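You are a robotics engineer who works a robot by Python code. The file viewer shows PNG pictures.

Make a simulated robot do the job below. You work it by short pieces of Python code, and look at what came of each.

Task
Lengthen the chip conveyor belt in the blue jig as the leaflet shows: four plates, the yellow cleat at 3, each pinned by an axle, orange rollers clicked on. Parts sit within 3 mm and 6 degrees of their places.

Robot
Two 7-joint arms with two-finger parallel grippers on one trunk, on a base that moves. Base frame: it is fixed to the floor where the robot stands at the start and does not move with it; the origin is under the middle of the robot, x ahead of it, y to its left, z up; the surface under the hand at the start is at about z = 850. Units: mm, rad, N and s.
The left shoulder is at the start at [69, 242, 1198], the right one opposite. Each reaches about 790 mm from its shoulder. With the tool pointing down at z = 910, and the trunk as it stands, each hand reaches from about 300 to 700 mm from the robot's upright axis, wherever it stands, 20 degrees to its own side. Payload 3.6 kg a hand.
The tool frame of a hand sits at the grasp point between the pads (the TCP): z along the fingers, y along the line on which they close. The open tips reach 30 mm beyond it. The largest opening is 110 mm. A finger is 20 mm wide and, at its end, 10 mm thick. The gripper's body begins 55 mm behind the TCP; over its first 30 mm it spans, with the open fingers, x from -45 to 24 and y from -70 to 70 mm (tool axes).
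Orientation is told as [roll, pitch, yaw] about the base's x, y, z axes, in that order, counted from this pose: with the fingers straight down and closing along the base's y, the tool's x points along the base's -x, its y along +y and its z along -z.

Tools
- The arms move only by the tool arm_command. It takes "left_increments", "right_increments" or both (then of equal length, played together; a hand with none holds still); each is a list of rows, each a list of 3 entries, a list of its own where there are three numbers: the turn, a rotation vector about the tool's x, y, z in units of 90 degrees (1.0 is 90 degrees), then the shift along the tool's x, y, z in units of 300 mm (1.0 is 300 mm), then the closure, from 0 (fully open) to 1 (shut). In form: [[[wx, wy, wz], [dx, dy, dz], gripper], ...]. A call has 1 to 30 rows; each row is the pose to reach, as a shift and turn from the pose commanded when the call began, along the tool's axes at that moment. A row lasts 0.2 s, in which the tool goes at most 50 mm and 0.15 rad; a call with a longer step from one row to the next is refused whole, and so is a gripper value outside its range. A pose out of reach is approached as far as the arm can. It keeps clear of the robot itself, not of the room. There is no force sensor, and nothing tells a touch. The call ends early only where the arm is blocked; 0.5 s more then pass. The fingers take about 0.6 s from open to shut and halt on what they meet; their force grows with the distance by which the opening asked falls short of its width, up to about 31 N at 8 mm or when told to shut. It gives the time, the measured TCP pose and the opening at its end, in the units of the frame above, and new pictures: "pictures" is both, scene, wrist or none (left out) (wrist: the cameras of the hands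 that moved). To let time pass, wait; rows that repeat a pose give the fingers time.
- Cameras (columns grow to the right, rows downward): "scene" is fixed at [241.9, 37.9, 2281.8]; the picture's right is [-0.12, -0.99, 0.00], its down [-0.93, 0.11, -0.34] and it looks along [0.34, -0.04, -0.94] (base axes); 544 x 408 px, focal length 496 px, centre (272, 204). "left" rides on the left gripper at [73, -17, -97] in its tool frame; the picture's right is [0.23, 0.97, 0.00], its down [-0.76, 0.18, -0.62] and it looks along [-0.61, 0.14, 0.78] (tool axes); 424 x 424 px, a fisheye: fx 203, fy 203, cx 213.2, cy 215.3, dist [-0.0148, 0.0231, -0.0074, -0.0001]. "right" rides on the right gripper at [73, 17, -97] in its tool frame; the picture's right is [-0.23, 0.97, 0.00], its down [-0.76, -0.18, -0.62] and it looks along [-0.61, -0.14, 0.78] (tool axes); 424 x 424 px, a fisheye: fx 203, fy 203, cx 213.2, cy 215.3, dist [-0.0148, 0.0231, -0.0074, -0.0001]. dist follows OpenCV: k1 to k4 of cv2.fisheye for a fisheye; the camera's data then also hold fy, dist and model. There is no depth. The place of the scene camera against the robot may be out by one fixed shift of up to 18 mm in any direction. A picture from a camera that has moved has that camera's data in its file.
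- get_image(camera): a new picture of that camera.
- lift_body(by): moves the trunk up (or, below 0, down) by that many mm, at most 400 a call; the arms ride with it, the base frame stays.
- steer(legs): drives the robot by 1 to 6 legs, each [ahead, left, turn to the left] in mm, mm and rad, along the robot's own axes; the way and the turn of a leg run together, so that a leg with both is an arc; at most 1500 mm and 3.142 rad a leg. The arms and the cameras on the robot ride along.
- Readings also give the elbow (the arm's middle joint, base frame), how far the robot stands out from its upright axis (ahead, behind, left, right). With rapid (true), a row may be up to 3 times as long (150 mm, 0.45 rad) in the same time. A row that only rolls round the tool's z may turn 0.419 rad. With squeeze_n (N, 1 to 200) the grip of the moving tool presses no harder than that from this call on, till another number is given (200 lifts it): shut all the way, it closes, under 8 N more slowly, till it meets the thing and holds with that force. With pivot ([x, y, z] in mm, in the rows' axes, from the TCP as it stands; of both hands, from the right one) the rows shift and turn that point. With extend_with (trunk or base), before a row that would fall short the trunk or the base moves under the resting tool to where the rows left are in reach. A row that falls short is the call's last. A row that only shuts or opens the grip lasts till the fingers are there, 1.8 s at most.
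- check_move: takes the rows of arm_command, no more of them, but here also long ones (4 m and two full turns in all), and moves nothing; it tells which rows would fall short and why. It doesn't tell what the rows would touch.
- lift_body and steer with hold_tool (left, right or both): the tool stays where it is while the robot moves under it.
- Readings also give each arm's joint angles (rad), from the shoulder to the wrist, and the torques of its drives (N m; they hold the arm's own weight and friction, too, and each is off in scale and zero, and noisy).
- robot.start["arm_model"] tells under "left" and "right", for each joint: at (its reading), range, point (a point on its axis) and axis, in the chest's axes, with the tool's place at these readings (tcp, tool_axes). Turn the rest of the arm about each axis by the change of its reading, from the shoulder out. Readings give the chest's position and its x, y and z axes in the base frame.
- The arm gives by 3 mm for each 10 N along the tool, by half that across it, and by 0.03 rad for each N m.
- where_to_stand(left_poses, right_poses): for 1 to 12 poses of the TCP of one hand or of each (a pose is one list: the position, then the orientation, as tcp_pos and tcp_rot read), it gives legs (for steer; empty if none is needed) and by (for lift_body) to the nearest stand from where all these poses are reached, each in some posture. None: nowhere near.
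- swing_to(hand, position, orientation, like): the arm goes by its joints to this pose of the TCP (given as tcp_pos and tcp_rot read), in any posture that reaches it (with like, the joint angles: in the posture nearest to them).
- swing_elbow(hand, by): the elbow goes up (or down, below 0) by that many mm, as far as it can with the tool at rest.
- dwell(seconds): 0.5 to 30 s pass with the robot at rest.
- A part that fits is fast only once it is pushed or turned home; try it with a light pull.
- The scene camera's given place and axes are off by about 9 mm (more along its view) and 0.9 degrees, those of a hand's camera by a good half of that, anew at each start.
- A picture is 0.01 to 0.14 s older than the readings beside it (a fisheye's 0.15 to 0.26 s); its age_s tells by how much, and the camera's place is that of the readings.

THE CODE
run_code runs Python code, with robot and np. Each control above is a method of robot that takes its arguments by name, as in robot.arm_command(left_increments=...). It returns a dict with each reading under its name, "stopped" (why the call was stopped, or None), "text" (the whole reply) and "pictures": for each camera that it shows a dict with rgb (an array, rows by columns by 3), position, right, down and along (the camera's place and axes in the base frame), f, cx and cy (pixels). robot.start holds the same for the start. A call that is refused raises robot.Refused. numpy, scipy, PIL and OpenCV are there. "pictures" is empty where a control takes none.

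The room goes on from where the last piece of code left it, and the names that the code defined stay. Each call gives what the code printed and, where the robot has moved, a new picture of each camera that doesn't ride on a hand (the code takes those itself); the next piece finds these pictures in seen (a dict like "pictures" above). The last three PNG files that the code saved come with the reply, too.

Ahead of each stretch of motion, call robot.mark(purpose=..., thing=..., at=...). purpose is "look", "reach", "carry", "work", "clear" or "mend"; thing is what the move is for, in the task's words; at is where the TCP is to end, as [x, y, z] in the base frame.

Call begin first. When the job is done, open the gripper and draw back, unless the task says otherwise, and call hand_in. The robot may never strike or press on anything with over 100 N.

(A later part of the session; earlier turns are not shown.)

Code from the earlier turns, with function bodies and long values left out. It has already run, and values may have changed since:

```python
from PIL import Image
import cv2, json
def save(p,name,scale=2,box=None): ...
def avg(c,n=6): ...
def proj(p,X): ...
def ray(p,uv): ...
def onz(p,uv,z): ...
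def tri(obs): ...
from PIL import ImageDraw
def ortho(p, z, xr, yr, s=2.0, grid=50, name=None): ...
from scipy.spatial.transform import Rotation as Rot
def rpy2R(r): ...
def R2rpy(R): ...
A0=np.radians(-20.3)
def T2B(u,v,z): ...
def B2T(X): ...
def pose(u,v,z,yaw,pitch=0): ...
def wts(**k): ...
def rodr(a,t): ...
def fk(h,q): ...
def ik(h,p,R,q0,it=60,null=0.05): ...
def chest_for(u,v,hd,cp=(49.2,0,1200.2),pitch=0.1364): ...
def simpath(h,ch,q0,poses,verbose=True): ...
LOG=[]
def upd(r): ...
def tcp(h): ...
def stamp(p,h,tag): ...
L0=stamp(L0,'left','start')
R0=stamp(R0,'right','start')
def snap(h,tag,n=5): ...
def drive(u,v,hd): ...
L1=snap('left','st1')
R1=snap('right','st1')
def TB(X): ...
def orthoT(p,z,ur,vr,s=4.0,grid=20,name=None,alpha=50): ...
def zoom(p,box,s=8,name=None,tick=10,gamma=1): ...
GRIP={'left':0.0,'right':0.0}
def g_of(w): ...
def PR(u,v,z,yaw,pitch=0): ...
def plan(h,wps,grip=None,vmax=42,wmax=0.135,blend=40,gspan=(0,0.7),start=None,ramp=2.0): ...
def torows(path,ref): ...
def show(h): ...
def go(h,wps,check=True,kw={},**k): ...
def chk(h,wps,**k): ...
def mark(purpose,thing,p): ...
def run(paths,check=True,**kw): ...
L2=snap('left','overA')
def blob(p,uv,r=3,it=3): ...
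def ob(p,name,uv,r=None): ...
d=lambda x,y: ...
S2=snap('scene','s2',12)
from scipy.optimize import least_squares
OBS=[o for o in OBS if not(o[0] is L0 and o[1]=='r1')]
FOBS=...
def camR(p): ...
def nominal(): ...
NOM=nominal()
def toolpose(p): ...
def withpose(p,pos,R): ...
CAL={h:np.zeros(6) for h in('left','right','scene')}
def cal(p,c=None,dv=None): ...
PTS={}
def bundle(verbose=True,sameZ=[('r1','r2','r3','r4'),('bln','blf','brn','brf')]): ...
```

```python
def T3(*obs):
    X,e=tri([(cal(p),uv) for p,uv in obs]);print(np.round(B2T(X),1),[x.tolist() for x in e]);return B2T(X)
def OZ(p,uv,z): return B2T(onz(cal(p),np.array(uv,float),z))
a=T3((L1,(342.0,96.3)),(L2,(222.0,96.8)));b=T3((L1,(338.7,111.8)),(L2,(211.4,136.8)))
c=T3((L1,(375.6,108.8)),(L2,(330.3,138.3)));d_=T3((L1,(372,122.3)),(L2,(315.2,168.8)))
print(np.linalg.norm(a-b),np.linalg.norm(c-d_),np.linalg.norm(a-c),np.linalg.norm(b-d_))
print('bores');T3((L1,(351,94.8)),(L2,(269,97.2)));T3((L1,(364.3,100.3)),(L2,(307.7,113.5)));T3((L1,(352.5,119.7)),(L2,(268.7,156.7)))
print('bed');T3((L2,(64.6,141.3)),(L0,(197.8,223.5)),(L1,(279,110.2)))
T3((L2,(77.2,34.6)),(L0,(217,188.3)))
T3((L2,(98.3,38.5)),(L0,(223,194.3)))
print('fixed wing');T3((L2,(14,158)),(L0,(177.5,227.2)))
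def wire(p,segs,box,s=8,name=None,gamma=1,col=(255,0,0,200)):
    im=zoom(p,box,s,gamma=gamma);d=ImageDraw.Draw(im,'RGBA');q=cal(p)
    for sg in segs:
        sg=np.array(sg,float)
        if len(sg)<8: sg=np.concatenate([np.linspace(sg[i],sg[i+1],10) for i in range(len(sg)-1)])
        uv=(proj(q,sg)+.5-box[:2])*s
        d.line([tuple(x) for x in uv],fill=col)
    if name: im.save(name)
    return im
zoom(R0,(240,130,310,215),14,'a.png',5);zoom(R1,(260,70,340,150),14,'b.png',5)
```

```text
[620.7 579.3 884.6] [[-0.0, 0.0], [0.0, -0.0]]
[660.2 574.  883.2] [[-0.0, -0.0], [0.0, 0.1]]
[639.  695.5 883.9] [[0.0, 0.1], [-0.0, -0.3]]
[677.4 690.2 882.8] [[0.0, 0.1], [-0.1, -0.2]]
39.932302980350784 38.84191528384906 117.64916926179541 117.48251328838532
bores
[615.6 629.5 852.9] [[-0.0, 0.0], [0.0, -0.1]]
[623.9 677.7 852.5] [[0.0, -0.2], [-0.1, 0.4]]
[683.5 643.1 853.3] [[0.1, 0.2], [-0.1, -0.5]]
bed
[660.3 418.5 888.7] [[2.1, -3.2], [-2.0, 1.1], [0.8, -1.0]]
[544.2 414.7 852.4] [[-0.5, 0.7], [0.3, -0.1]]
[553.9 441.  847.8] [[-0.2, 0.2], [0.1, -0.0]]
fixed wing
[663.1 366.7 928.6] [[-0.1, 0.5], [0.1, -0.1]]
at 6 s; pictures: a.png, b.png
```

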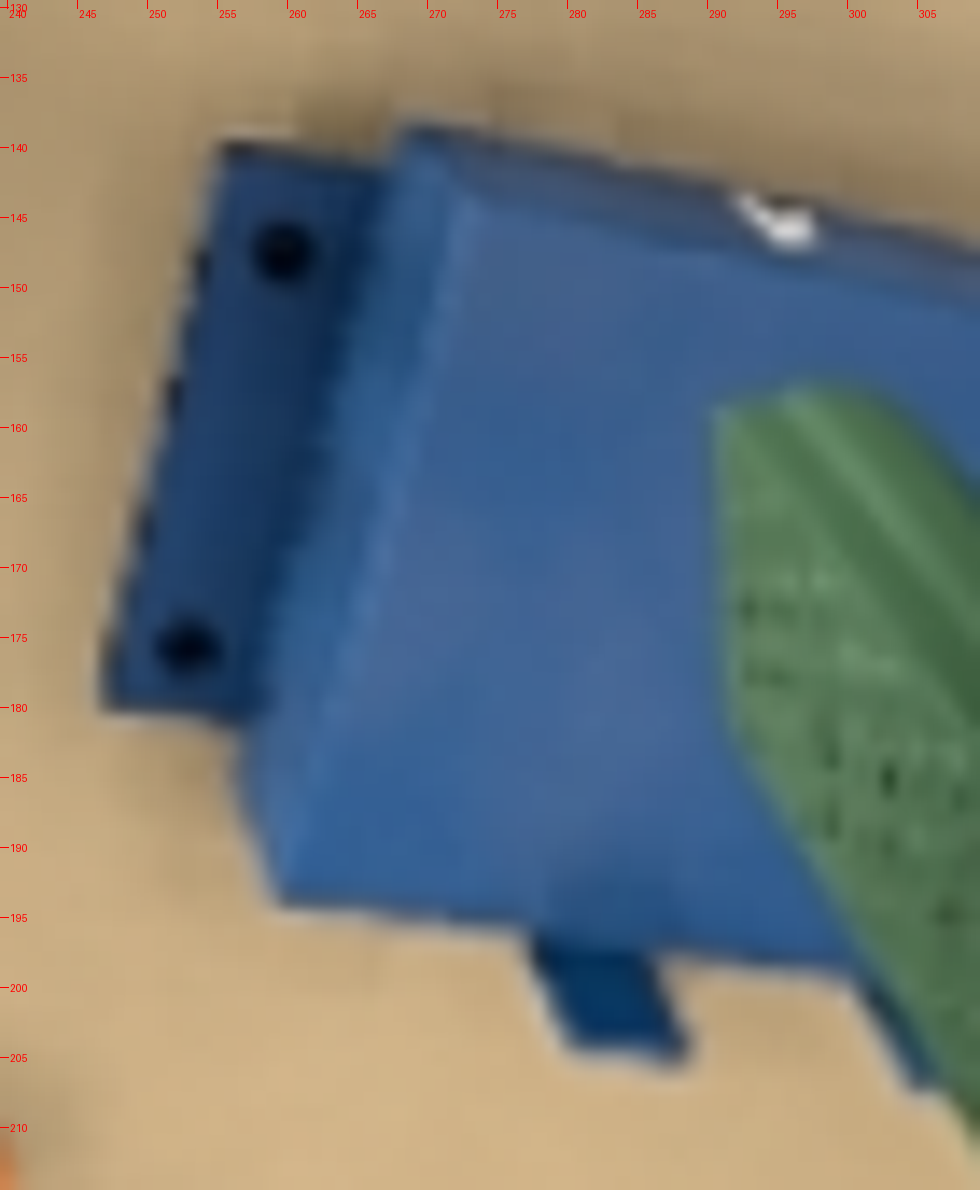

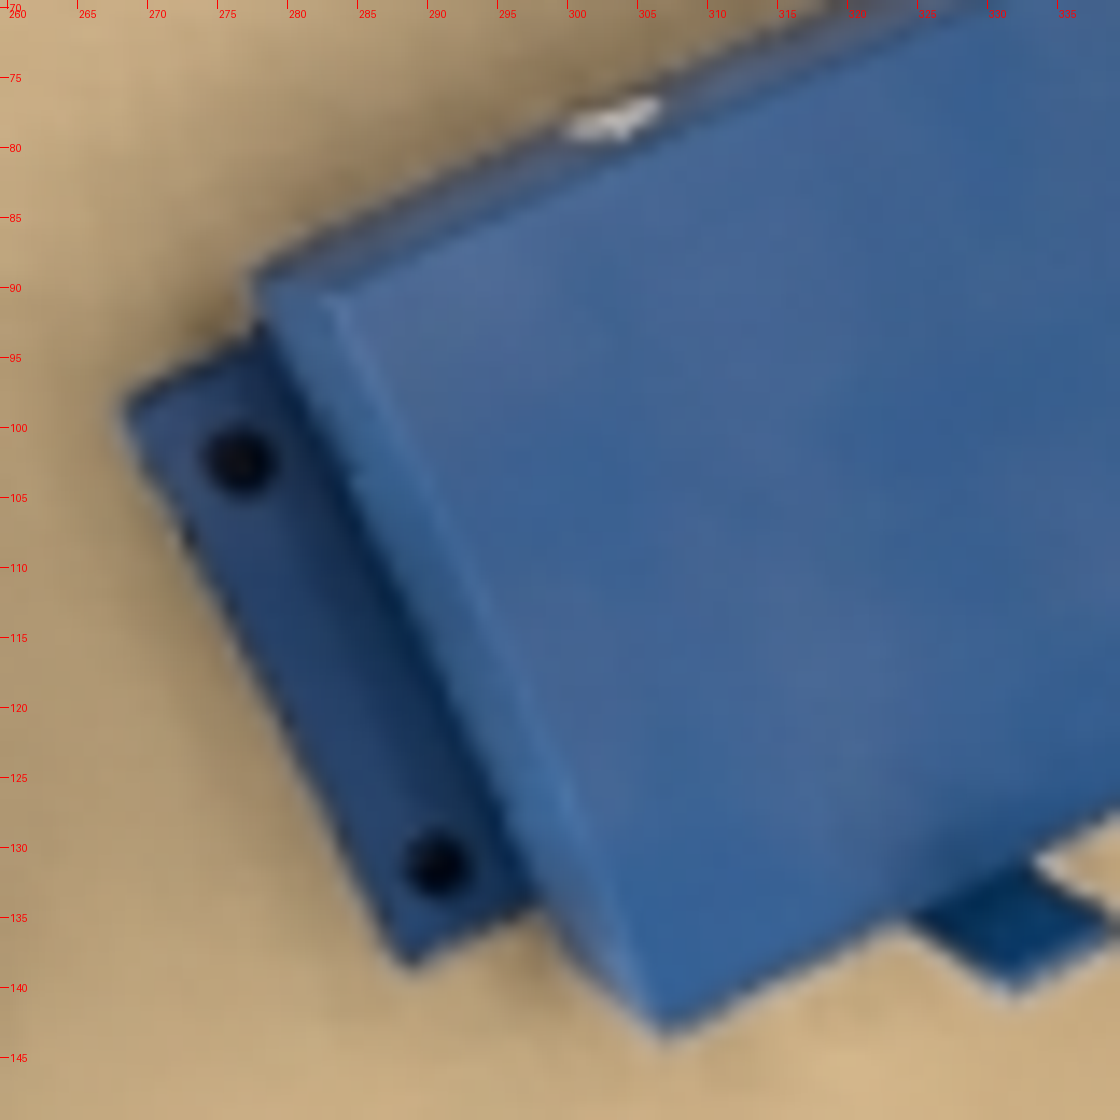

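```python
from scipy.ndimage import map_coordinates,gaussian_filter
RT=Rot.from_euler('z',A0).as_matrix()
DIM=dict(P=65.,W=46.,L=120.,t=2.5,kr=7.7,kl=22.,kp=24.5,ww=40.,wh=30.6,ch=30.,ct=5.)
def plate_prims(D,cleat=False):
    pr=[('b',np.array([0,0,0.]),np.array([D['L']/2,D['W']/2,D['t']/2]))]
    for s in(-1,1): pr.append(('b',np.array([s*(D['L']-D['t'])/2,0,D['wh']/2]),np.array([D['t']/2,D['ww']/2,D['wh']/2])))
    for i in range(-2,3): pr.append(('c',np.array([i*D['kp'],D['P']/2*(1 if i%2==0 else -1),0]),(D['kr'],D['kl']/2)))
    if cleat: pr.append(('b',np.array([0,0,D['ch']/2]),np.array([D['L']/2-D['t'],D['ct']/2,D['ch']/2])))
    return pr
def hits(prims,o,d,eps=0.0):
    # nearest hit distance for rays o+t d (model frame)
    T=np.full(len(d),np.inf)
    for k,c,s in prims:
        oo=o-c
        if k=='b':
            with np.errstate(divide='ignore',invalid='ignore'):
                t1=(-(s-eps)-oo)/d;t2=((s-eps)-oo)/d
            lo=np.minimum(t1,t2).max(1);hi=np.maximum(t1,t2).min(1)
        else:
            r,hl=s[0]-eps,s[1]-eps
            A=d[:,1]**2+d[:,2]**2;B=oo[1]*d[:,1]+oo[2]*d[:,2];C=oo[1]**2+oo[2]**2-r*r;Dq=B*B-A*C
            sq=np.sqrt(np.maximum(Dq,0));l1=(-B-sq)/A;h1=np.where(Dq>0,(-B+sq)/A,-np.inf)
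            with np.errstate(divide='ignore',invalid='ignore'):
                t1=(-hl-oo[0])/d[:,0];t2=(hl-oo[0])/d[:,0]
            lo=np.maximum(l1,np.minimum(t1,t2));hi=np.minimum(h1,np.maximum(t1,t2))
        T=np.where((lo<hi)&(lo>0),np.minimum(T,lo),T)
    return T
def edgepts(prims,o,n=14):
    P=[];Tn=[];t=(np.arange(n)+.5)/n*2-1;t3=(np.arange(3*n)+.5)/(3*n)*2-1
    for k,c,s in prims:
        if k=='b':
            for ax in range(3):
                j,l=[a for a in range(3) if a!=ax]
                tt=t3 if s[ax]>40 else (t if s[ax]>4 else np.array([0.]))
                for sj in(-1,1):
                    for sl in(-1,1):
                        q=np.zeros((len(tt),3));q[:,ax]=tt*s[ax];q[:,j]=sj*s[j];q[:,l]=sl*s[l];P.append(q+c);e=np.zeros((len(tt),3));e[:,ax]=1;Tn.append(e)
        else:
            r,hl=s;oo=o-c;a0=np.arctan2(oo[2],oo[1]);da=np.arccos(min(r/np.hypot(oo[1],oo[2]),1))
            for a in(a0-da,a0+da):
                P.append(c+np.stack([t*hl,t*0+r*np.cos(a),t*0+r*np.sin(a)],1));Tn.append(np.tile([1.,0,0],(n,1)))
            a=np.arange(2*n)/(2*n)*2*np.pi
            for sx in(-1,1):
                P.append(c+np.stack([a*0+sx*hl,r*np.cos(a),r*np.sin(a)],1));Tn.append(np.stack([a*0,-np.sin(a),np.cos(a)],1))
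    return np.vstack(P),np.vstack(Tn)
def x2pose(x): return RT@np.array(x[:3]),RT@Rot.from_euler('xyz',np.radians(x[3:6])).as_matrix()
def greenmask(p):
    g=p['rgb'].astype(float);m=((g[...,1]>g[...,0]*1.12+2)&(g[...,1]>g[...,2]*1.08))|(g.sum(2)<14)
    m=cv2.morphologyEx(m.astype(np.uint8),cv2.MORPH_OPEN,np.ones((3,3),np.uint8))
    return cv2.dilate(m,np.ones((5,5),np.uint8))>0
def visible(q,prims,t,R,occ=[]):
    o=R.T@(q['position']-t);P,Tn=edgepts(prims,o);d=P-o;L=np.linalg.norm(d,axis=1);d/=L[:,None]
    vis=hits(prims,o,d,0.05)>L-0.3
    for pr2,t2,R2 in occ: vis&=hits(pr2,R2.T@(q['position']-t2),d@R.T@R2)>L-0.3
    W=P@R.T+t;uv=proj(q,W);tv=proj(q,W+Tn@R.T*0.1)-uv;tv/=np.linalg.norm(tv,axis=1,keepdims=True)+1e-9;nv=np.stack([-tv[:,1],tv[:,0]],1)
    h1=np.isfinite(hits(prims,o,ray(q,uv+nv*0.7)@R));h2=np.isfinite(hits(prims,o,ray(q,uv-nv*0.7)@R))
    nv[h1]*=-1
    ins=(uv.min(1)>4)&(uv[:,0]<q['rgb'].shape[1]-5)&(uv[:,1]<q['rgb'].shape[0]-5)
    return vis&ins,(h1!=h2),uv,nv,W
def fit(pics,primf,x0,free,dfree=(),D=None,occ=[],rng=(3,2,1.5,1.2),chan=None,prior=None,show=None,s=7,inner=False,quiet=False):
    D=dict(DIM if D is None else D);x=np.array(x0,float);qs=[cal(p) for p in pics];free=list(free)
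    ims=[np.sqrt(p['rgb'].astype(float))*16 if chan is None else chan(p) for p in pics];gm=[greenmask(p) for p in pics]
    def unpack(z):
        xx=x.copy();xx[free]=z[:len(free)];DD=dict(D);DD.update(zip(dfree,z[len(free):]));return xx,DD
    for rg in rng:
        t,R=x2pose(x);M=[]
        for q,im,g in zip(qs,ims,gm):
            vis,sil,uv,nv,W=visible(q,primf(D),t,R,occ);idx=np.where(vis&(sil|inner))[0]
            idx=idx[~g[np.round(uv[idx,1]).astype(int),np.round(uv[idx,0]).astype(int)]]
            ss=np.arange(-rg-.5,rg+.51,.125);pp=uv[idx,None]+nv[idx,None]*ss[None,:,None]
            pr=np.stack([map_coordinates(im[...,c],[pp[...,1],pp[...,0]],order=3) for c in range(im.shape[2])],-1)
            gr=np.linalg.norm(pr[:,8:]-pr[:,:-8],axis=2);sc=ss[4:-4];k=np.argmax(gr*np.exp(-.5*(sc/(rg*1.2))**2),1)
            for _ in range(4):
                ar=np.arange(len(k));kk=np.clip(k[:,None]+[-1,0,1],0,len(sc)-1);k=kk[ar,np.argmax(gr[ar[:,None],kk],1)]
            mg=gr[np.arange(len(k)),k];ok=(k>0)&(k<len(sc)-1)&(mg>8)
            M.append((idx[ok],(uv[idx]+nv[idx]*sc[k][:,None])[ok],nv[idx][ok],np.minimum(mg[ok]/40,1)))
        def f(z):
            xx,DD=unpack(z);t,R=x2pose(xx);res=[]
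            for q,(idx,tg,nv,w) in zip(qs,M):
                P,_=edgepts(primf(DD),R.T@(q['position']-t));res.append(((proj(q,P[idx]@R.T+t)-tg)*nv).sum(1)*w)
            if prior is not None: res.append(((xx-np.array(x0))/np.array(prior))[free])
            return np.concatenate(res)
        sol=least_squares(f,np.r_[x[free],[D[k] for k in dfree]],loss='cauchy',f_scale=0.4)
        x,D=unpack(sol.x)
    if not quiet: print('x',np.round(x,2),{k:round(D[k],2) for k in dfree},'n',[len(m[0]) for m in M],'med',round(np.median(np.abs(sol.fun)),2))
    if show: overlay(pics[0],[(primf(D),)+x2pose(x)],show,s=s,occ=occ)
    return x,D
def overlay(p,objs,name,s=7,occ=[],box=None,gamma=0.8):
    q=cal(p);U=[]
    for i,(pr,t,R) in enumerate(objs):
        vis,sil,uv,nv,W=visible(q,pr,t,R,list(occ)+[o for j,o in enumerate(objs) if j!=i]);U.append(uv[vis])
    A=np.vstack(U)
    if box is None: box=(max(int(A[:,0].min())-12,0),max(int(A[:,1].min())-12,0),min(int(A[:,0].max())+12,p['rgb'].shape[1]),min(int(A[:,1].max())+12,p['rgb'].shape[0]))
    s=max(min(s,int(1100/max(box[2]-box[0],box[3]-box[1]))),1)
    im=zoom(p,box,s,gamma=gamma);d=ImageDraw.Draw(im)
    for i,u in enumerate(U):
        for x,y in (u+.5-box[:2])*s: d.ellipse([x-1,y-1,x+1,y+1],fill=['red','lime','cyan','magenta','yellow'][i%5])
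    if name: im.save(name)
    return im
xA,DA=fit([L2,L1],plate_prims,[649.3,634.8,853,0,0,81.5],[0,1,2,5],('P','W','L','kr','kl','kp','ww','wh'),show='a.png',s=8)
x0p,D0=fit([L1,L0,L2,R0],plate_prims,[603.5,347,898,0,0,0],[0,1,2,5],D=DA,show='b.png',s=14)
```

```text
x [649.52 635.27 854.53   0.     0.    81.14] {'P': np.float64(64.18), 'W': np.float64(45.48), 'L': np.float64(117.71), 'kr': np.float64(7.8), 'kl': np.float64(22.51), 'kp': np.float64(24.41), 'ww': np.float64(39.92), 'wh': np.float64(26.34)} n [497, 345] med 0.2
x [ 6.0346e+02  3.4818e+02  8.9928e+02  0.0000e+00  0.0000e+00 -1.2000e-01] {} n [354, 323, 84, 241] med 0.32
at 6 s; pictures: a.png, b.png
```

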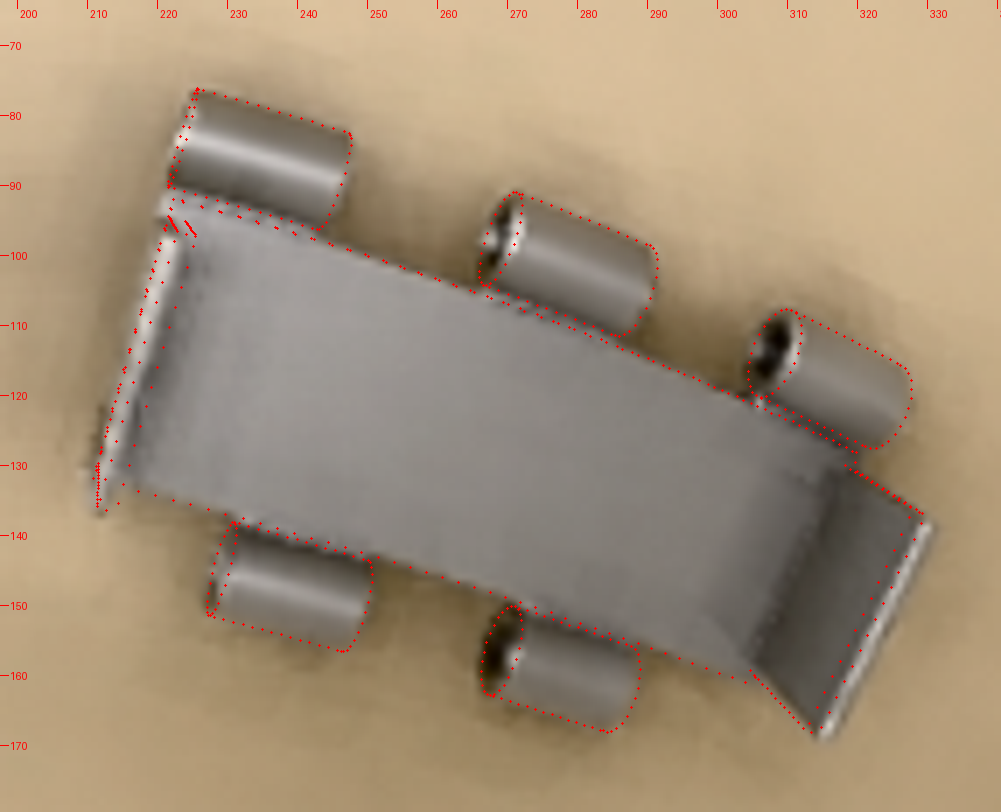

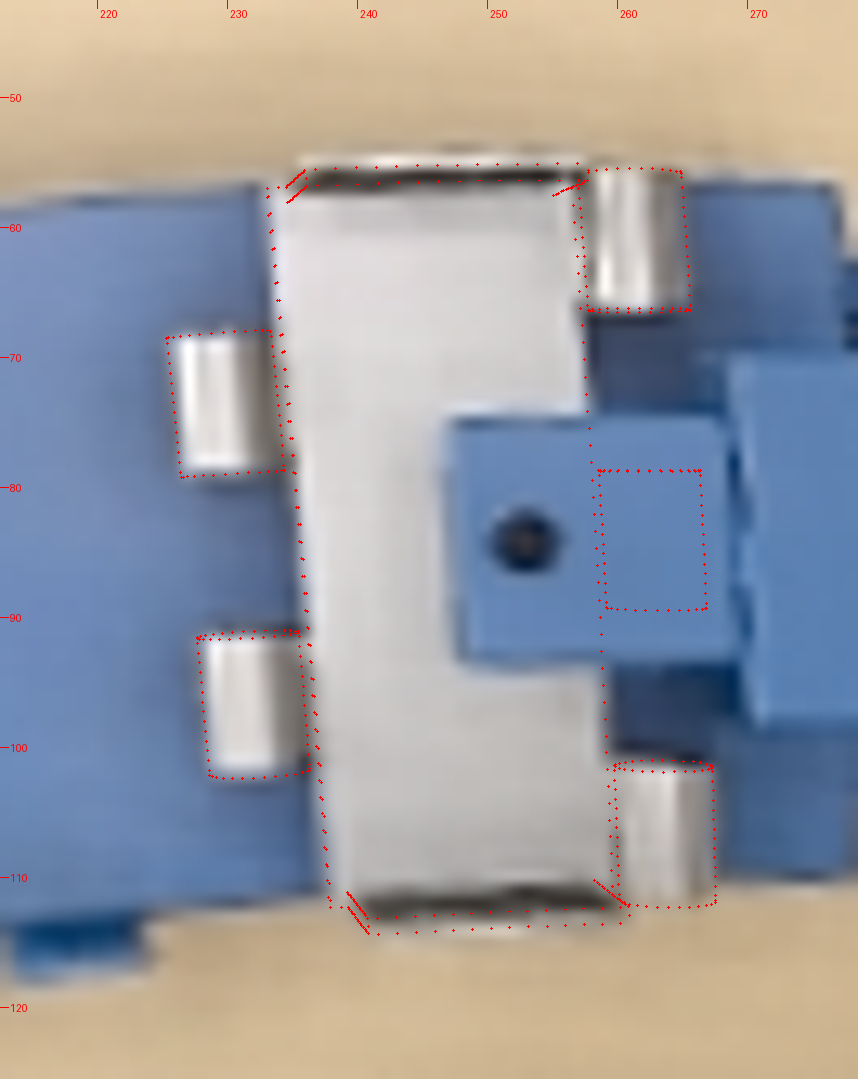

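```python
np.set_printoptions(suppress=True,linewidth=200)
DIM.update(P=64.,W=45.5,L=120.,t=2.5,kr=7.85,kl=22.4,kp=24.4,ww=40.,wh=29.5)
def hold(h,grip,n=1,**kw):
    g=g_of(grip);r=upd(robot.arm_command(**{h+'_increments':[[[0,0,0],[0,0,0],g]]*n},**kw));GRIP[h]=g
    if r['stopped']:print('STOPPED',r['stopped'])
    show(h);return r
def wingpt(x,s=-1):
    t,R=x2pose(x);return B2T(t+R@np.array([s*58.75,0,0]))
w=wingpt(xA);print(w)
mark('reach','first grey plate',T2B(w[0],w[1],890))
go('left',[PR(w[0],w[1],935,-8.86),PR(w[0],w[1],890,-8.86)],grip=24,vmax=25,blend=12)
L3=snap('left','atA')
save(L3,'l.png',2.5)
x,_=fit([L3],plate_prims,xA,[0,1,2,5],show='a.png',s=5)
```

```text
[640.47829782 577.22503541 854.53486181]
t 8.2 rows 7 chest [315.5, 179.2, 1201.2]
left T [640.9 576.4 890.1] rpy [ 0.17 -0.11 -8.92] w 24.0 q [1.66, 1.56, -1.946, 2.149, 1.74, -1.449, 1.237] tq [6.43, 1.37, 5.93, 1.06, 0.08, 0.04, -0.05]
x [650.89 632.64 856.82   0.     0.    80.86] {} n [37] med 0.14
at 8 s; pictures: scene, l.png, a.png
```

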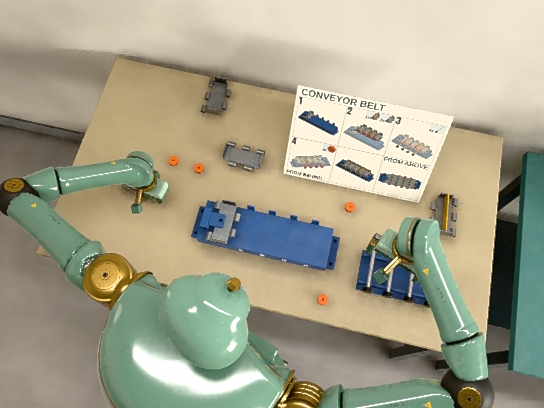

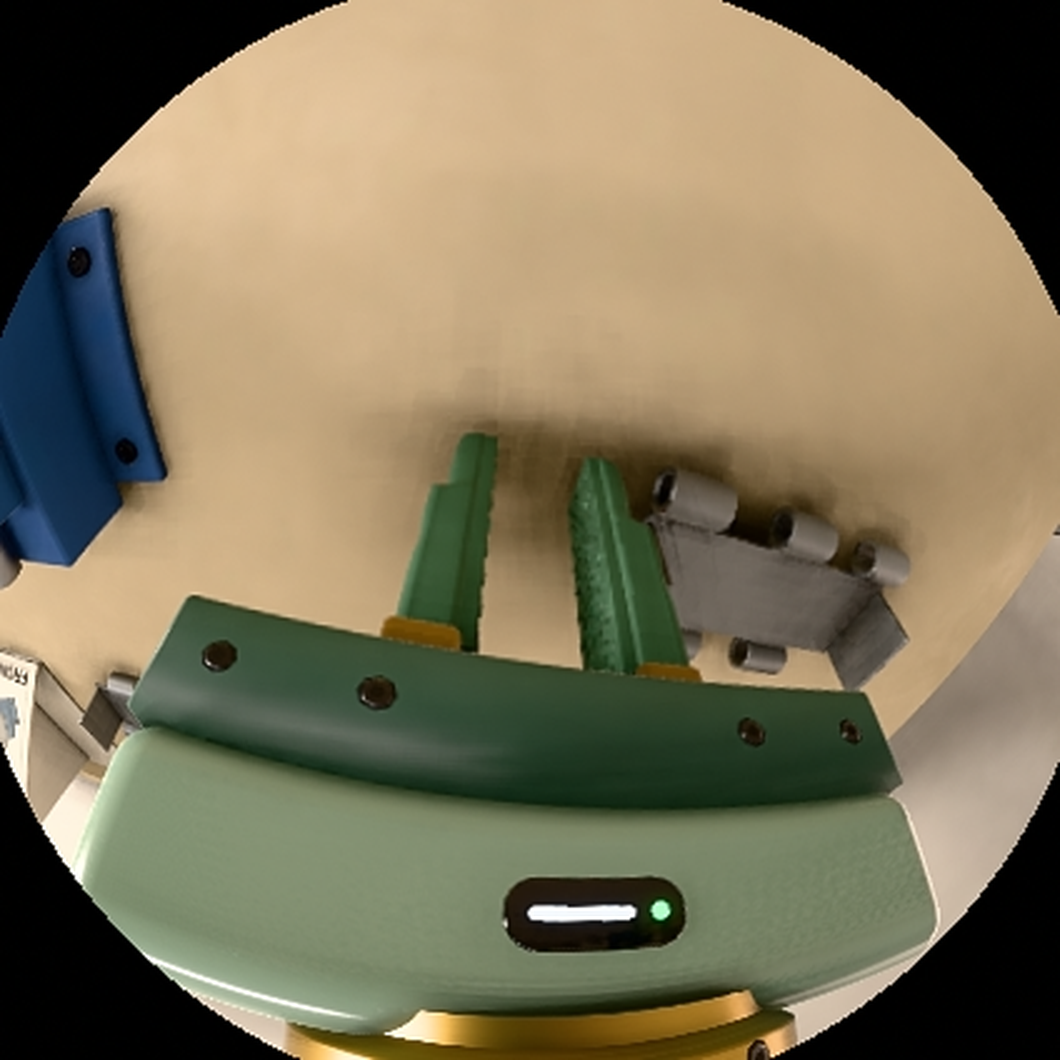

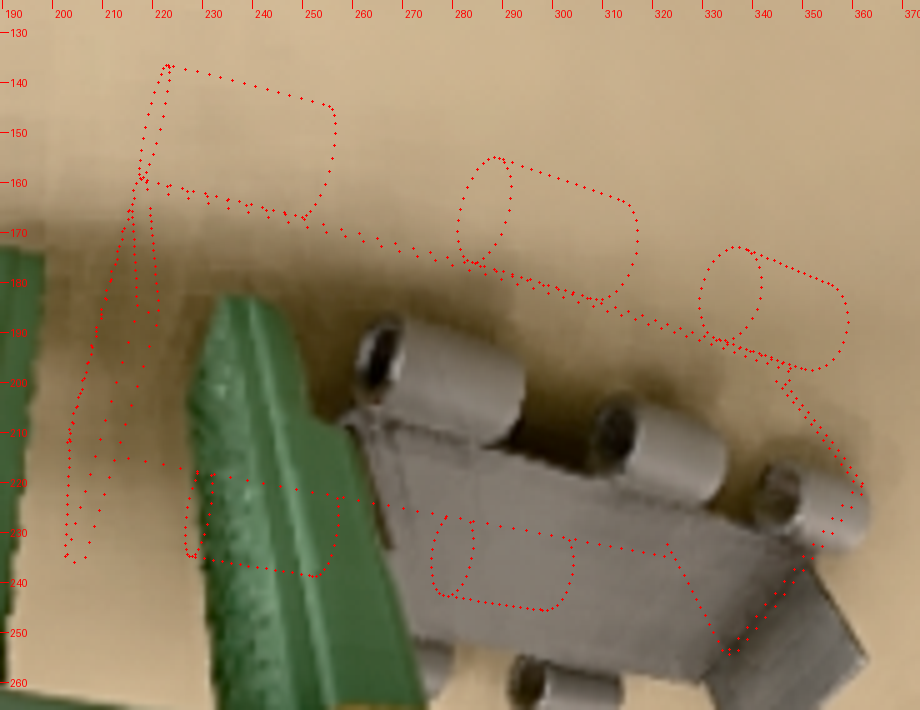

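```python
q=cal(L3)
for n,xy in {'bln':(79,261),'blf':(126,451)}.items(): print(n,proj(q,PTS[n]),blob(L3,(xy[0]/2.5-.5,xy[1]/2.5-.5),7))
print(OZ(L3,(265.5,195.5),854),OZ(L3,(312.5,211),854),OZ(L3,(345,222),854))
S3=snap('scene','s3')
a=zoom(S2,(100,130,220,230),6);b=zoom(S3,(100,130,220,230),6);im=Image.new('RGB',(1440,600));im.paste(a,(0,0));im.paste(b,(720,0));im.save('a.png')
orthoT(cal(L3),855,(600,760),(540,760),5,10,'b.png')
```

```text
bln [ 31.95457537 104.9804048 ] [ 31.23555636 104.47113285]
blf [ 51.02733329 180.60673605] [ 49.93262248 180.11276133]
[646.18125205 617.7318402  854.        ] [657.94851908 665.80885588 854.        ] [668.41085388 711.2779514  854.        ]
at 8 s; pictures: a.png, b.png
```

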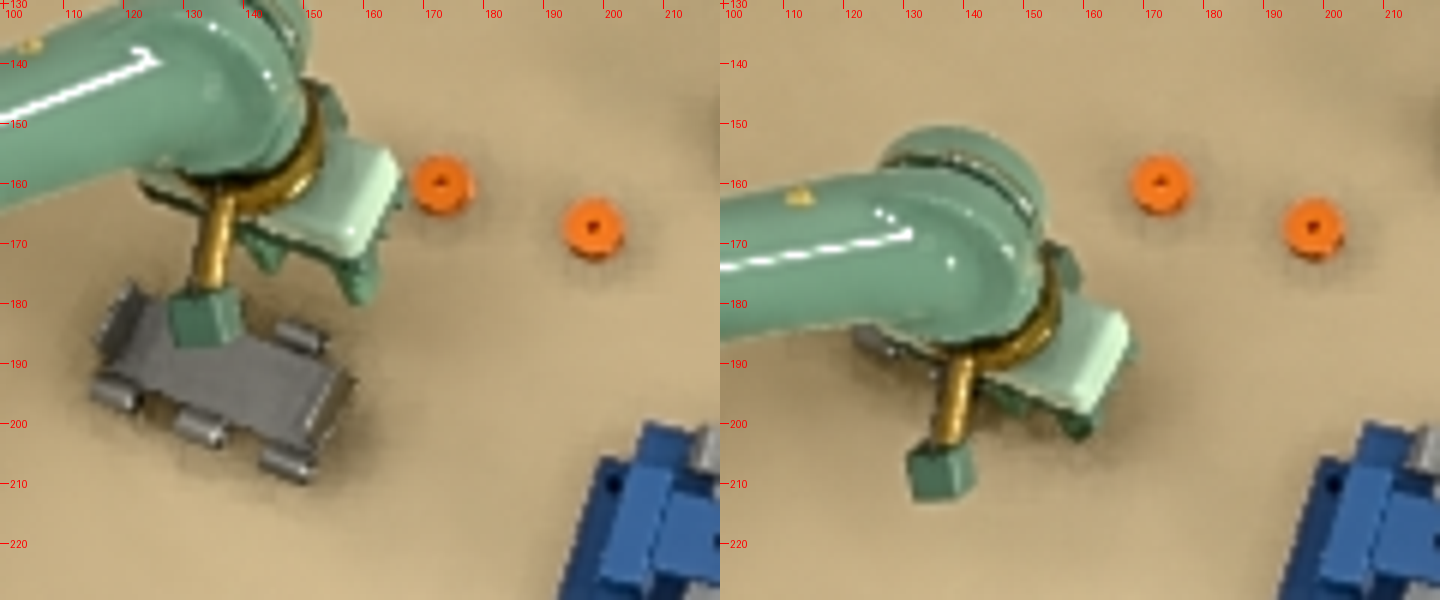

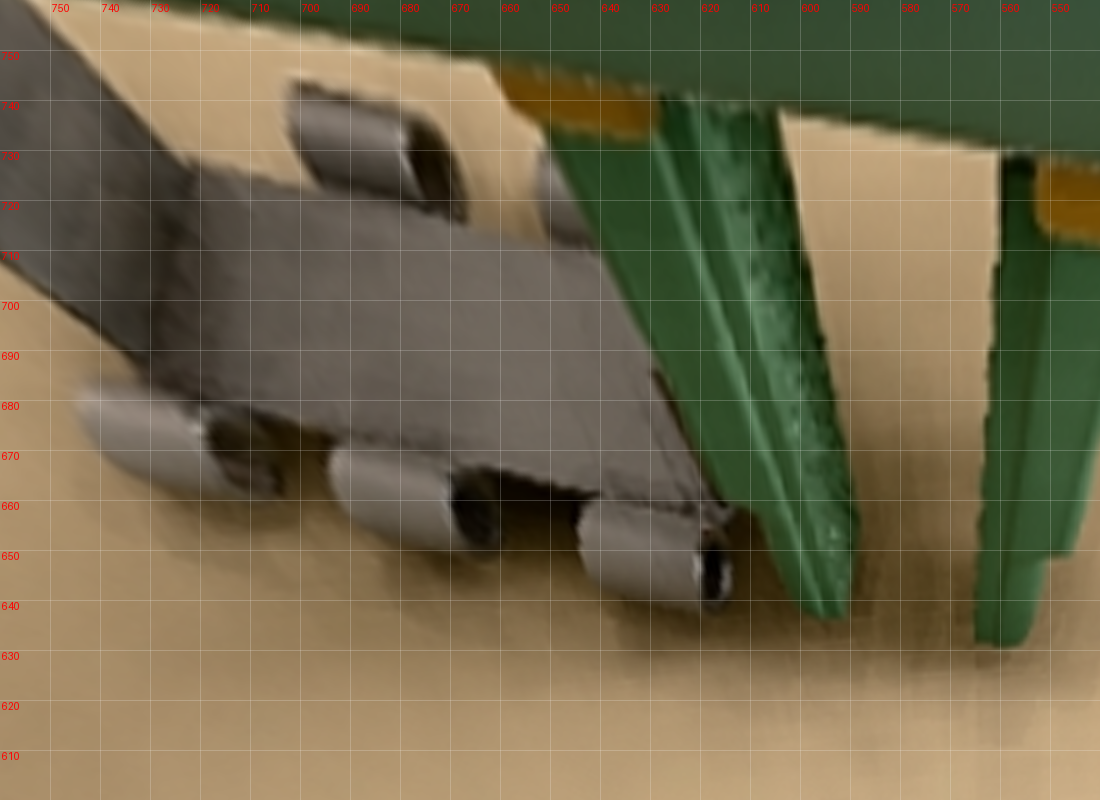

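```python
ob(L3,'bln',(31.2,104.5));ob(L3,'blf',(49.9,180.1))
bundle(False)
xA2,_=fit([L3],plate_prims,[691.2,668.7,854,0,0,76.6],[0,1,5],show='a.png',s=8)
xA3,_=fit([L3],plate_prims,xA2,[0,1,2,5],('wh','L'))
xA4,_=fit([L3],plate_prims,xA2,[0,1,2,3,4,5])
print(wingpt(xA2))
```

```text
left [ 0.4  -2.51  3.05 -6.17 -0.81 -2.26] [0.33 0.31 0.37 1.62 1.75 1.61]
right [ 0.04 -6.25 -4.59  0.2   0.01  1.1 ] [0.46 0.53 0.43 2.64 2.6  2.07]
scene [ -0.19  -4.58 -22.08  -0.82   2.37   0.26] [7.25 7.28 4.32 4.89 5.35 2.11]
hw 9.636147162040526 cost 20.1792783557584 151
start left [-0.14  0.18  0.17  0.07  0.12  0.45]
st1 left [ 0.11 -0.08 -0.04 -0.04 -0.52 -0.07]
overA left [-0.37 -0.19  0.03 -0.19  0.44 -0.4 ]
start right [-0.21 -0.   -0.08 -0.1   0.67  0.1 ]
st1 right [ 0.36 -0.01  0.04  0.02 -0.93 -0.58]
atA left [ 0.26  0.11 -0.09  0.15 -0.11  0.26]
blf [638.1 429.7 854.9] [0.49 0.77 0.86]
bln [568.4 429.8 854.9] [0.56 0.68 0.86]
brf [638.1  24.6 854.9] [0.95 0.87 0.86]
brn [568.2  24.5 854.9] [0.84 0.83 0.86]
cb [602.9 356.1 919.9] [0.78 0.63 1.61]
r1 [776.2 562.1 857.4] [0.87 0.63 0.87]
r2 [770.3 478.5 857.4] [0.76 0.7  0.87]
r3 [752.5   1.1 857.4] [0.95 1.   0.87]
r4 [462.3  26.2 857.4] [0.7  0.73 0.87]
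('overA', 'left', (1, -1), array([0.61, 0.29]))
x [691.67 669.02 854.     0.     0.    76.23] {} n [211] med 0.21
x [692.19 669.34 853.51   0.     0.    75.95] {'wh': np.float64(29.31), 'L': np.float64(123.47)} n [210] med 0.22
x [690.72 667.97 855.17   0.32   0.34  76.3 ] {} n [216] med 0.24
[677.688548   611.96100556 854.        ]
at 8 s; pictures: a.png
```

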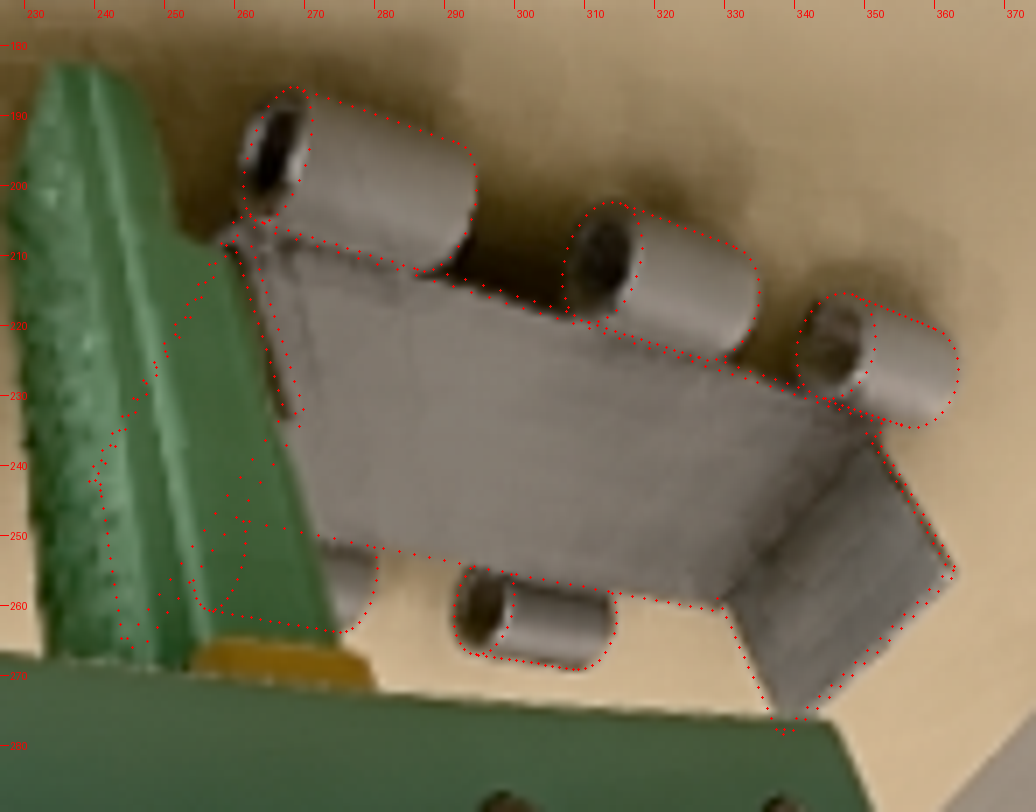

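```python
w=wingpt(xA2);yw=xA2[5]-90
mark('mend','first grey plate, which has shifted',T2B(w[0],w[1],890))
go('left',[PR(641,576.5,932,-9),PR(w[0],w[1],932,yw),PR(w[0],w[1],890,yw)],vmax=25,blend=10)
L4=snap('left','atA2')
x,_=fit([L4],plate_prims,xA2,[0,1,5],show='a.png',s=6)
```

```text
t 10.3 rows 8 chest [315.4, 179.3, 1201.2]
left T [677.5 612.7 889.3] rpy [ -0.11   0.4  -13.85] w 24.0 q [1.627, 1.555, -1.885, 1.965, 1.827, -1.435, 0.949] tq [6.96, 1.7, 5.95, 1.06, 0.08, -0.01, 0.02]
x [689.75 668.17 854.     0.     0.    76.18] {} n [278] med 0.31
at 10 s; pictures: scene, a.png
```

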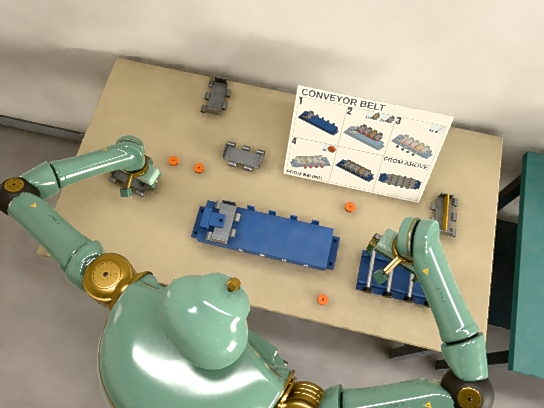

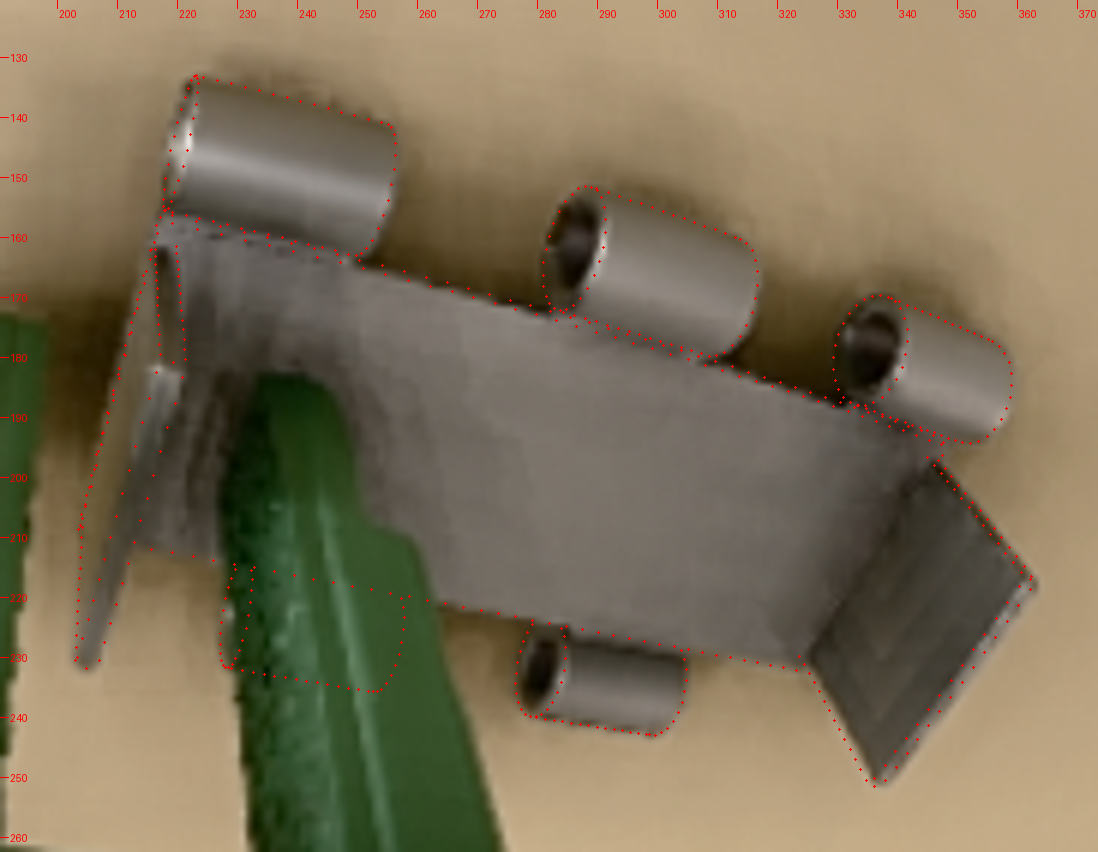

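```python
xA5,D5=fit([L4,L3],plate_prims,xA2,[0,1,2,5])
xA5,D5=fit([L4,L3],plate_prims,xA5,[0,1,2,5],('P','W','kr','kl','kp','ww','wh'))
hold('left',0)
mark('carry','first grey plate to place 1',T2B(544.4,284.2,935))
wps=[PR(677.5,612.7,950,-13.8),PR(640,520,1005,-40),PR(544.4,284.2,1000,-90),PR(544.4,284.2,965,-90)]
go('left',wps,blend=25)
L5=snap('left','hover1')
save(L5,'l.png',2.5)
```

```text
x [689.77 667.74 855.22   0.     0.    76.55] {} n [278, 198] med 0.31
x [689.21 667.6  855.85   0.     0.    76.42] {'P': np.float64(63.51), 'W': np.float64(44.64), 'kr': np.float64(7.42), 'kl': np.float64(22.84), 'kp': np.float64(24.11), 'ww': np.float64(38.58), 'wh': np.float64(29.08)} n [329, 211] med 0.26
left T [677.8 612.4 889.2] rpy [ -0.11   0.29 -13.85] w 3.0 q [1.627, 1.555, -1.887, 1.965, 1.826, -1.433, 0.951] tq [5.8, 1.68, 5.9, 0.91, 0.03, 0.06, -0.01]
t 14.2 rows 14 chest [314.9, 178.3, 1202.0]
left T [542.9 286.  964.9] rpy [ -0.29  -0.11 -90.17] w 3.1 q [1.71, 0.613, -1.745, 2.285, 1.991, -1.726, 0.976] tq [12.37, 0.6, 6.72, 0.98, -0.03, 0.02, -0.03]
at 14 s; pictures: scene, l.png
```

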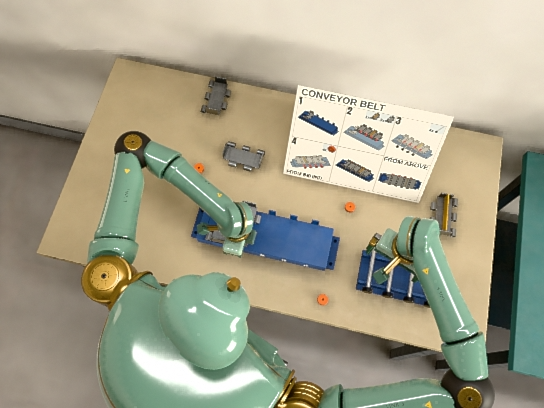

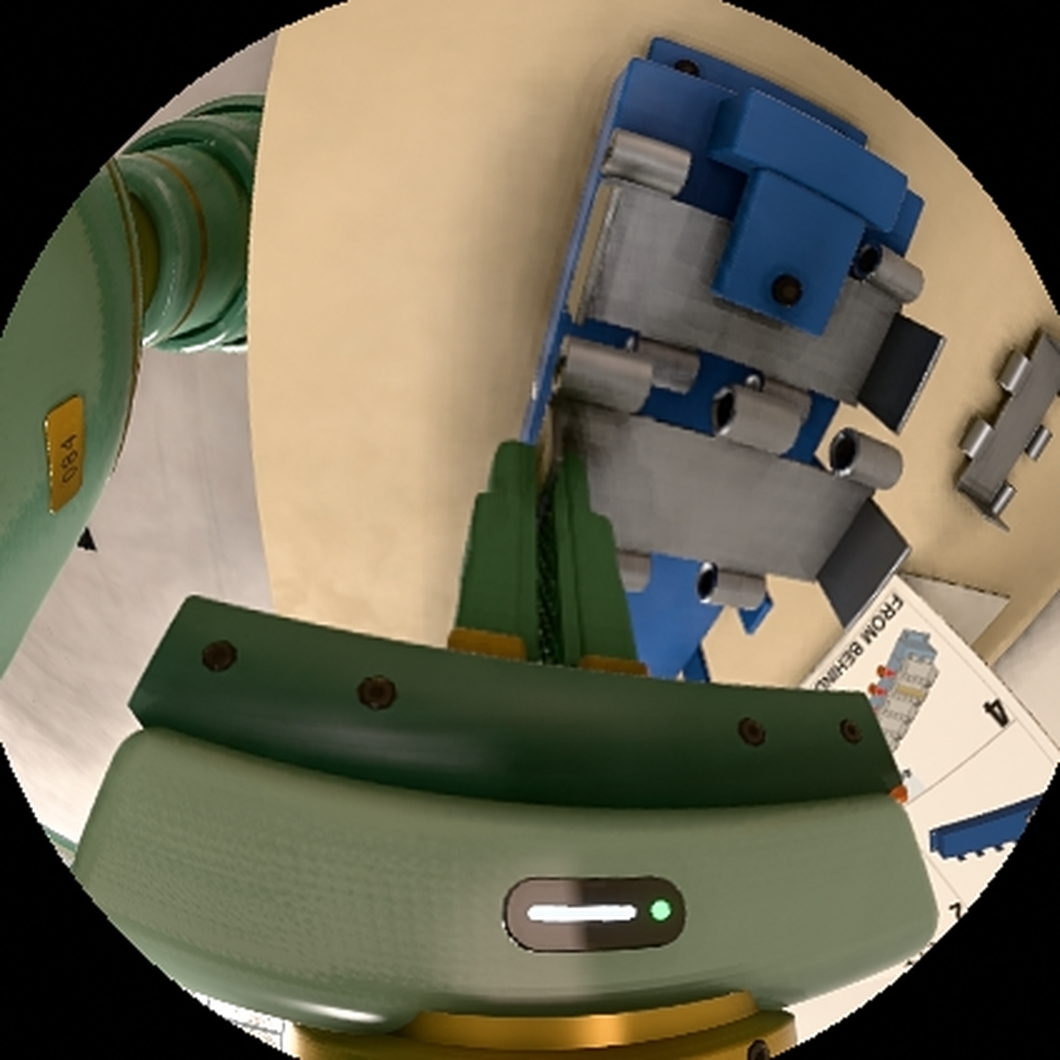

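```python
DIM['t']=3.0
print(ob(L5,'cb',(787/2.5-.5,290/2.5-.5),9),proj(cal(L5),PTS['cb']))
def held0(h,x,pic):
    # plate pose in tool frame -> 4x4
    q=cal(pic);t,R=x2pose(x);return q['tR'].T@(t-q['tp']),q['tR'].T@R
def pose2x(t,R): return np.r_[RT.T@t,np.degrees(Rot.from_matrix(RT.T@R).as_euler('xyz'))]
def fromheld(H,pic):
    q=cal(pic);return pose2x(q['tp']+q['tR']@H[0],q['tR']@H[1])
H=held0('left',xA5,L4);print(H[0])
xh=fromheld(H,L5);print(xh)
clamp=[('b',np.array([0,25,12.]),np.array([20,25,6.])),('b',np.array([0,54,4.]),np.array([30,10,12.]))]
xh,_=fit([L5],plate_prims,xh,[0,1,2,3,4,5],prior=[2,2,2,1,2,1]);print(held0('left',xh,L5)[0])
occ=[(plate_prims(DIM),)+x2pose(xh),(clamp,)+x2pose(x0p)]
x0q,_=fit([L5],plate_prims,x0p,[0,1,2,5],occ=occ)
x0r,_=fit([L5,L1,L0,L2,R0],plate_prims,x0q,[0,1,2,5],occ=occ[1:])
overlay(L5,[(plate_prims(DIM),)+x2pose(xh),(plate_prims(DIM),)+x2pose(x0q)],'a.png',occ=occ[1:],s=7)
T3((R0,(280,204.5)),(R1,(332,141)));T3((R0,(259,194)),(R1,(307,143.7)),(L0,(77.2,165)));T3((R0,(277,196.3)),(R1,(324,135.2)))
T3((R0,(256,185.5)),(R1,(300.3,138.5)));T3((R0,(268,138.3)),(R1,(277.3,88.6)),(L0,(93.5,123.5)))
```

```text
[313.75996692 115.54604477] [317.57822696 118.40532317]
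[ 0.92166377 56.54388252 33.35791713]
[598.2077477  286.43717423 930.99075101  -0.43413009   0.02900383   0.17039114]
x [597.19 287.5  933.17   2.24   2.03  -0.77] {} n [196] med 0.22
[ 1.98211606 55.51917654 31.1830463 ]
x [602.27 348.44 895.51   0.     0.     0.27] {} n [322] med 0.22
x [602.77 348.49 895.28   0.     0.     0.21] {} n [323, 322, 264, 62, 160] med 0.31
[678.3  91.6 898.8] [[0.0, -0.0], [-0.0, 0.0]]
[664.6  39.3 886.2] [[0.1, -0.3], [-0.2, -0.0], [-0.1, 0.4]]
[661.6  80.5 892.2] [[0.0, -0.0], [-0.0, 0.0]]
[668.   40.5 843.9] [[-0.0, 0.0], [0.0, -0.0]]
[544.6  38.4 854.1] [[0.6, 0.1], [0.2, 0.9], [0.1, -0.7]]
at 14 s; pictures: a.png
```

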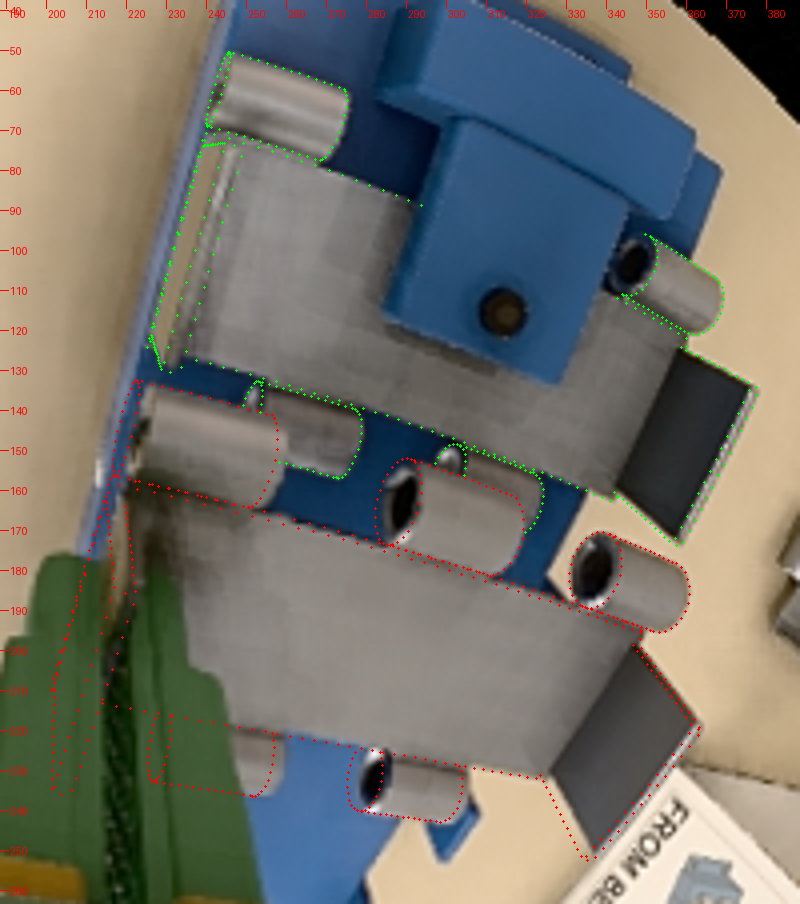

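```python
ob(L5,'bln',(274.2,27.3))
bundle(False)
H=(np.array([0.9,58.5,33.4]),H[1]);xh=fromheld(H,L5)
xh,_=fit([L5],plate_prims,xh,[0,1,2,5],prior=[.5,2,2,1,2,1],rng=(4,3,2,1.5));print(held0('left',xh,L5)[0])
xh,_=fit([L5],plate_prims,xh,[0,1,2,3,4,5],prior=[.5,2,2,1,2,1]);HA=held0('left',xh,L5);print(HA[0],np.degrees(Rot.from_matrix(H[1].T@HA[1]).as_rotvec()))
occ=[(plate_prims(DIM),)+x2pose(xh),(clamp,)+x2pose(x0p)]
x0q,_=fit([L5],plate_prims,x0r,[0,1,2,5],occ=occ)
x0r,_=fit([L5,L1,L0,L2,R0],plate_prims,x0q,[0,1,2,5],occ=occ[1:])
overlay(L5,[(plate_prims(DIM),)+x2pose(xh),(plate_prims(DIM),)+x2pose(x0q)],'a.png',occ=occ[1:],s=7,box=(200,110,380,260))
```

```text
left [ 0.2  -2.37  2.69 -6.53  1.98 -0.43] [0.32 0.31 0.36 1.61 1.61 1.46]
right [-0.47 -6.07 -4.82  1.64  3.83  0.63] [0.44 0.52 0.43 2.59 2.48 2.05]
scene [ -2.9   -2.9  -22.35  -1.52   1.3   -0.96] [7.22 7.28 4.23 4.88 5.33 2.07]
hw 9.642289768555429 cost 27.86202319377207 161
start left [-0.19  0.36  0.17  0.52 -0.05  0.88]
st1 left [ 0.06 -0.24 -0.09 -0.72 -0.26  0.05]
overA left [-0.46 -0.2  -0.04 -0.16  0.67 -0.22]
start right [-0.27  0.17 -0.1   0.16  0.94  0.29]
st1 right [ 0.27 -0.12  0.01 -0.32 -0.69 -0.59]
atA left [-0.02  0.3  -0.23  0.36 -0.12 -0.18]
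hover1 left [ 0.78 -0.23  0.33  0.11 -0.6  -0.58]
blf [637.5 429.4 854.3] [0.45 0.59 0.72]
bln [567.5 429.3 854.3] [0.41 0.43 0.71]
brf [636.9  24.2 854.3] [0.87 0.87 0.72]
brn [567.1  24.2 854.3] [0.77 0.83 0.72]
cb [602.2 356.9 917.1] [0.7  0.45 1.34]
r1 [776.  562.1 856.8] [0.86 0.62 0.86]
r2 [769.9 478.3 856.8] [0.75 0.69 0.85]
r3 [751.1   0.6 856.8] [0.89 1.01 0.86]
r4 [461.   26.  856.8] [0.64 0.7  0.86]
('overA', 'left', (1, 1), array([-0.69, -0.12]))
x [601.97 286.11 930.06  -0.42  -0.    -0.47] {} n [247] med 0.32
[ 0.57827609 59.4804231  34.63449642]
x [601.23 286.45 931.07   0.28   1.15  -0.77] {} n [238] med 0.23
[ 0.91002473 58.74013366 33.62692112] [ 0.70450527  1.15213873 -0.9070405 ]
x [603.31 348.62 896.25   0.     0.     0.13] {} n [323] med 0.24
x [603.12 348.58 896.62   0.     0.     0.08] {} n [329, 303, 298, 69, 206] med 0.31
at 14 s; pictures: a.png
```

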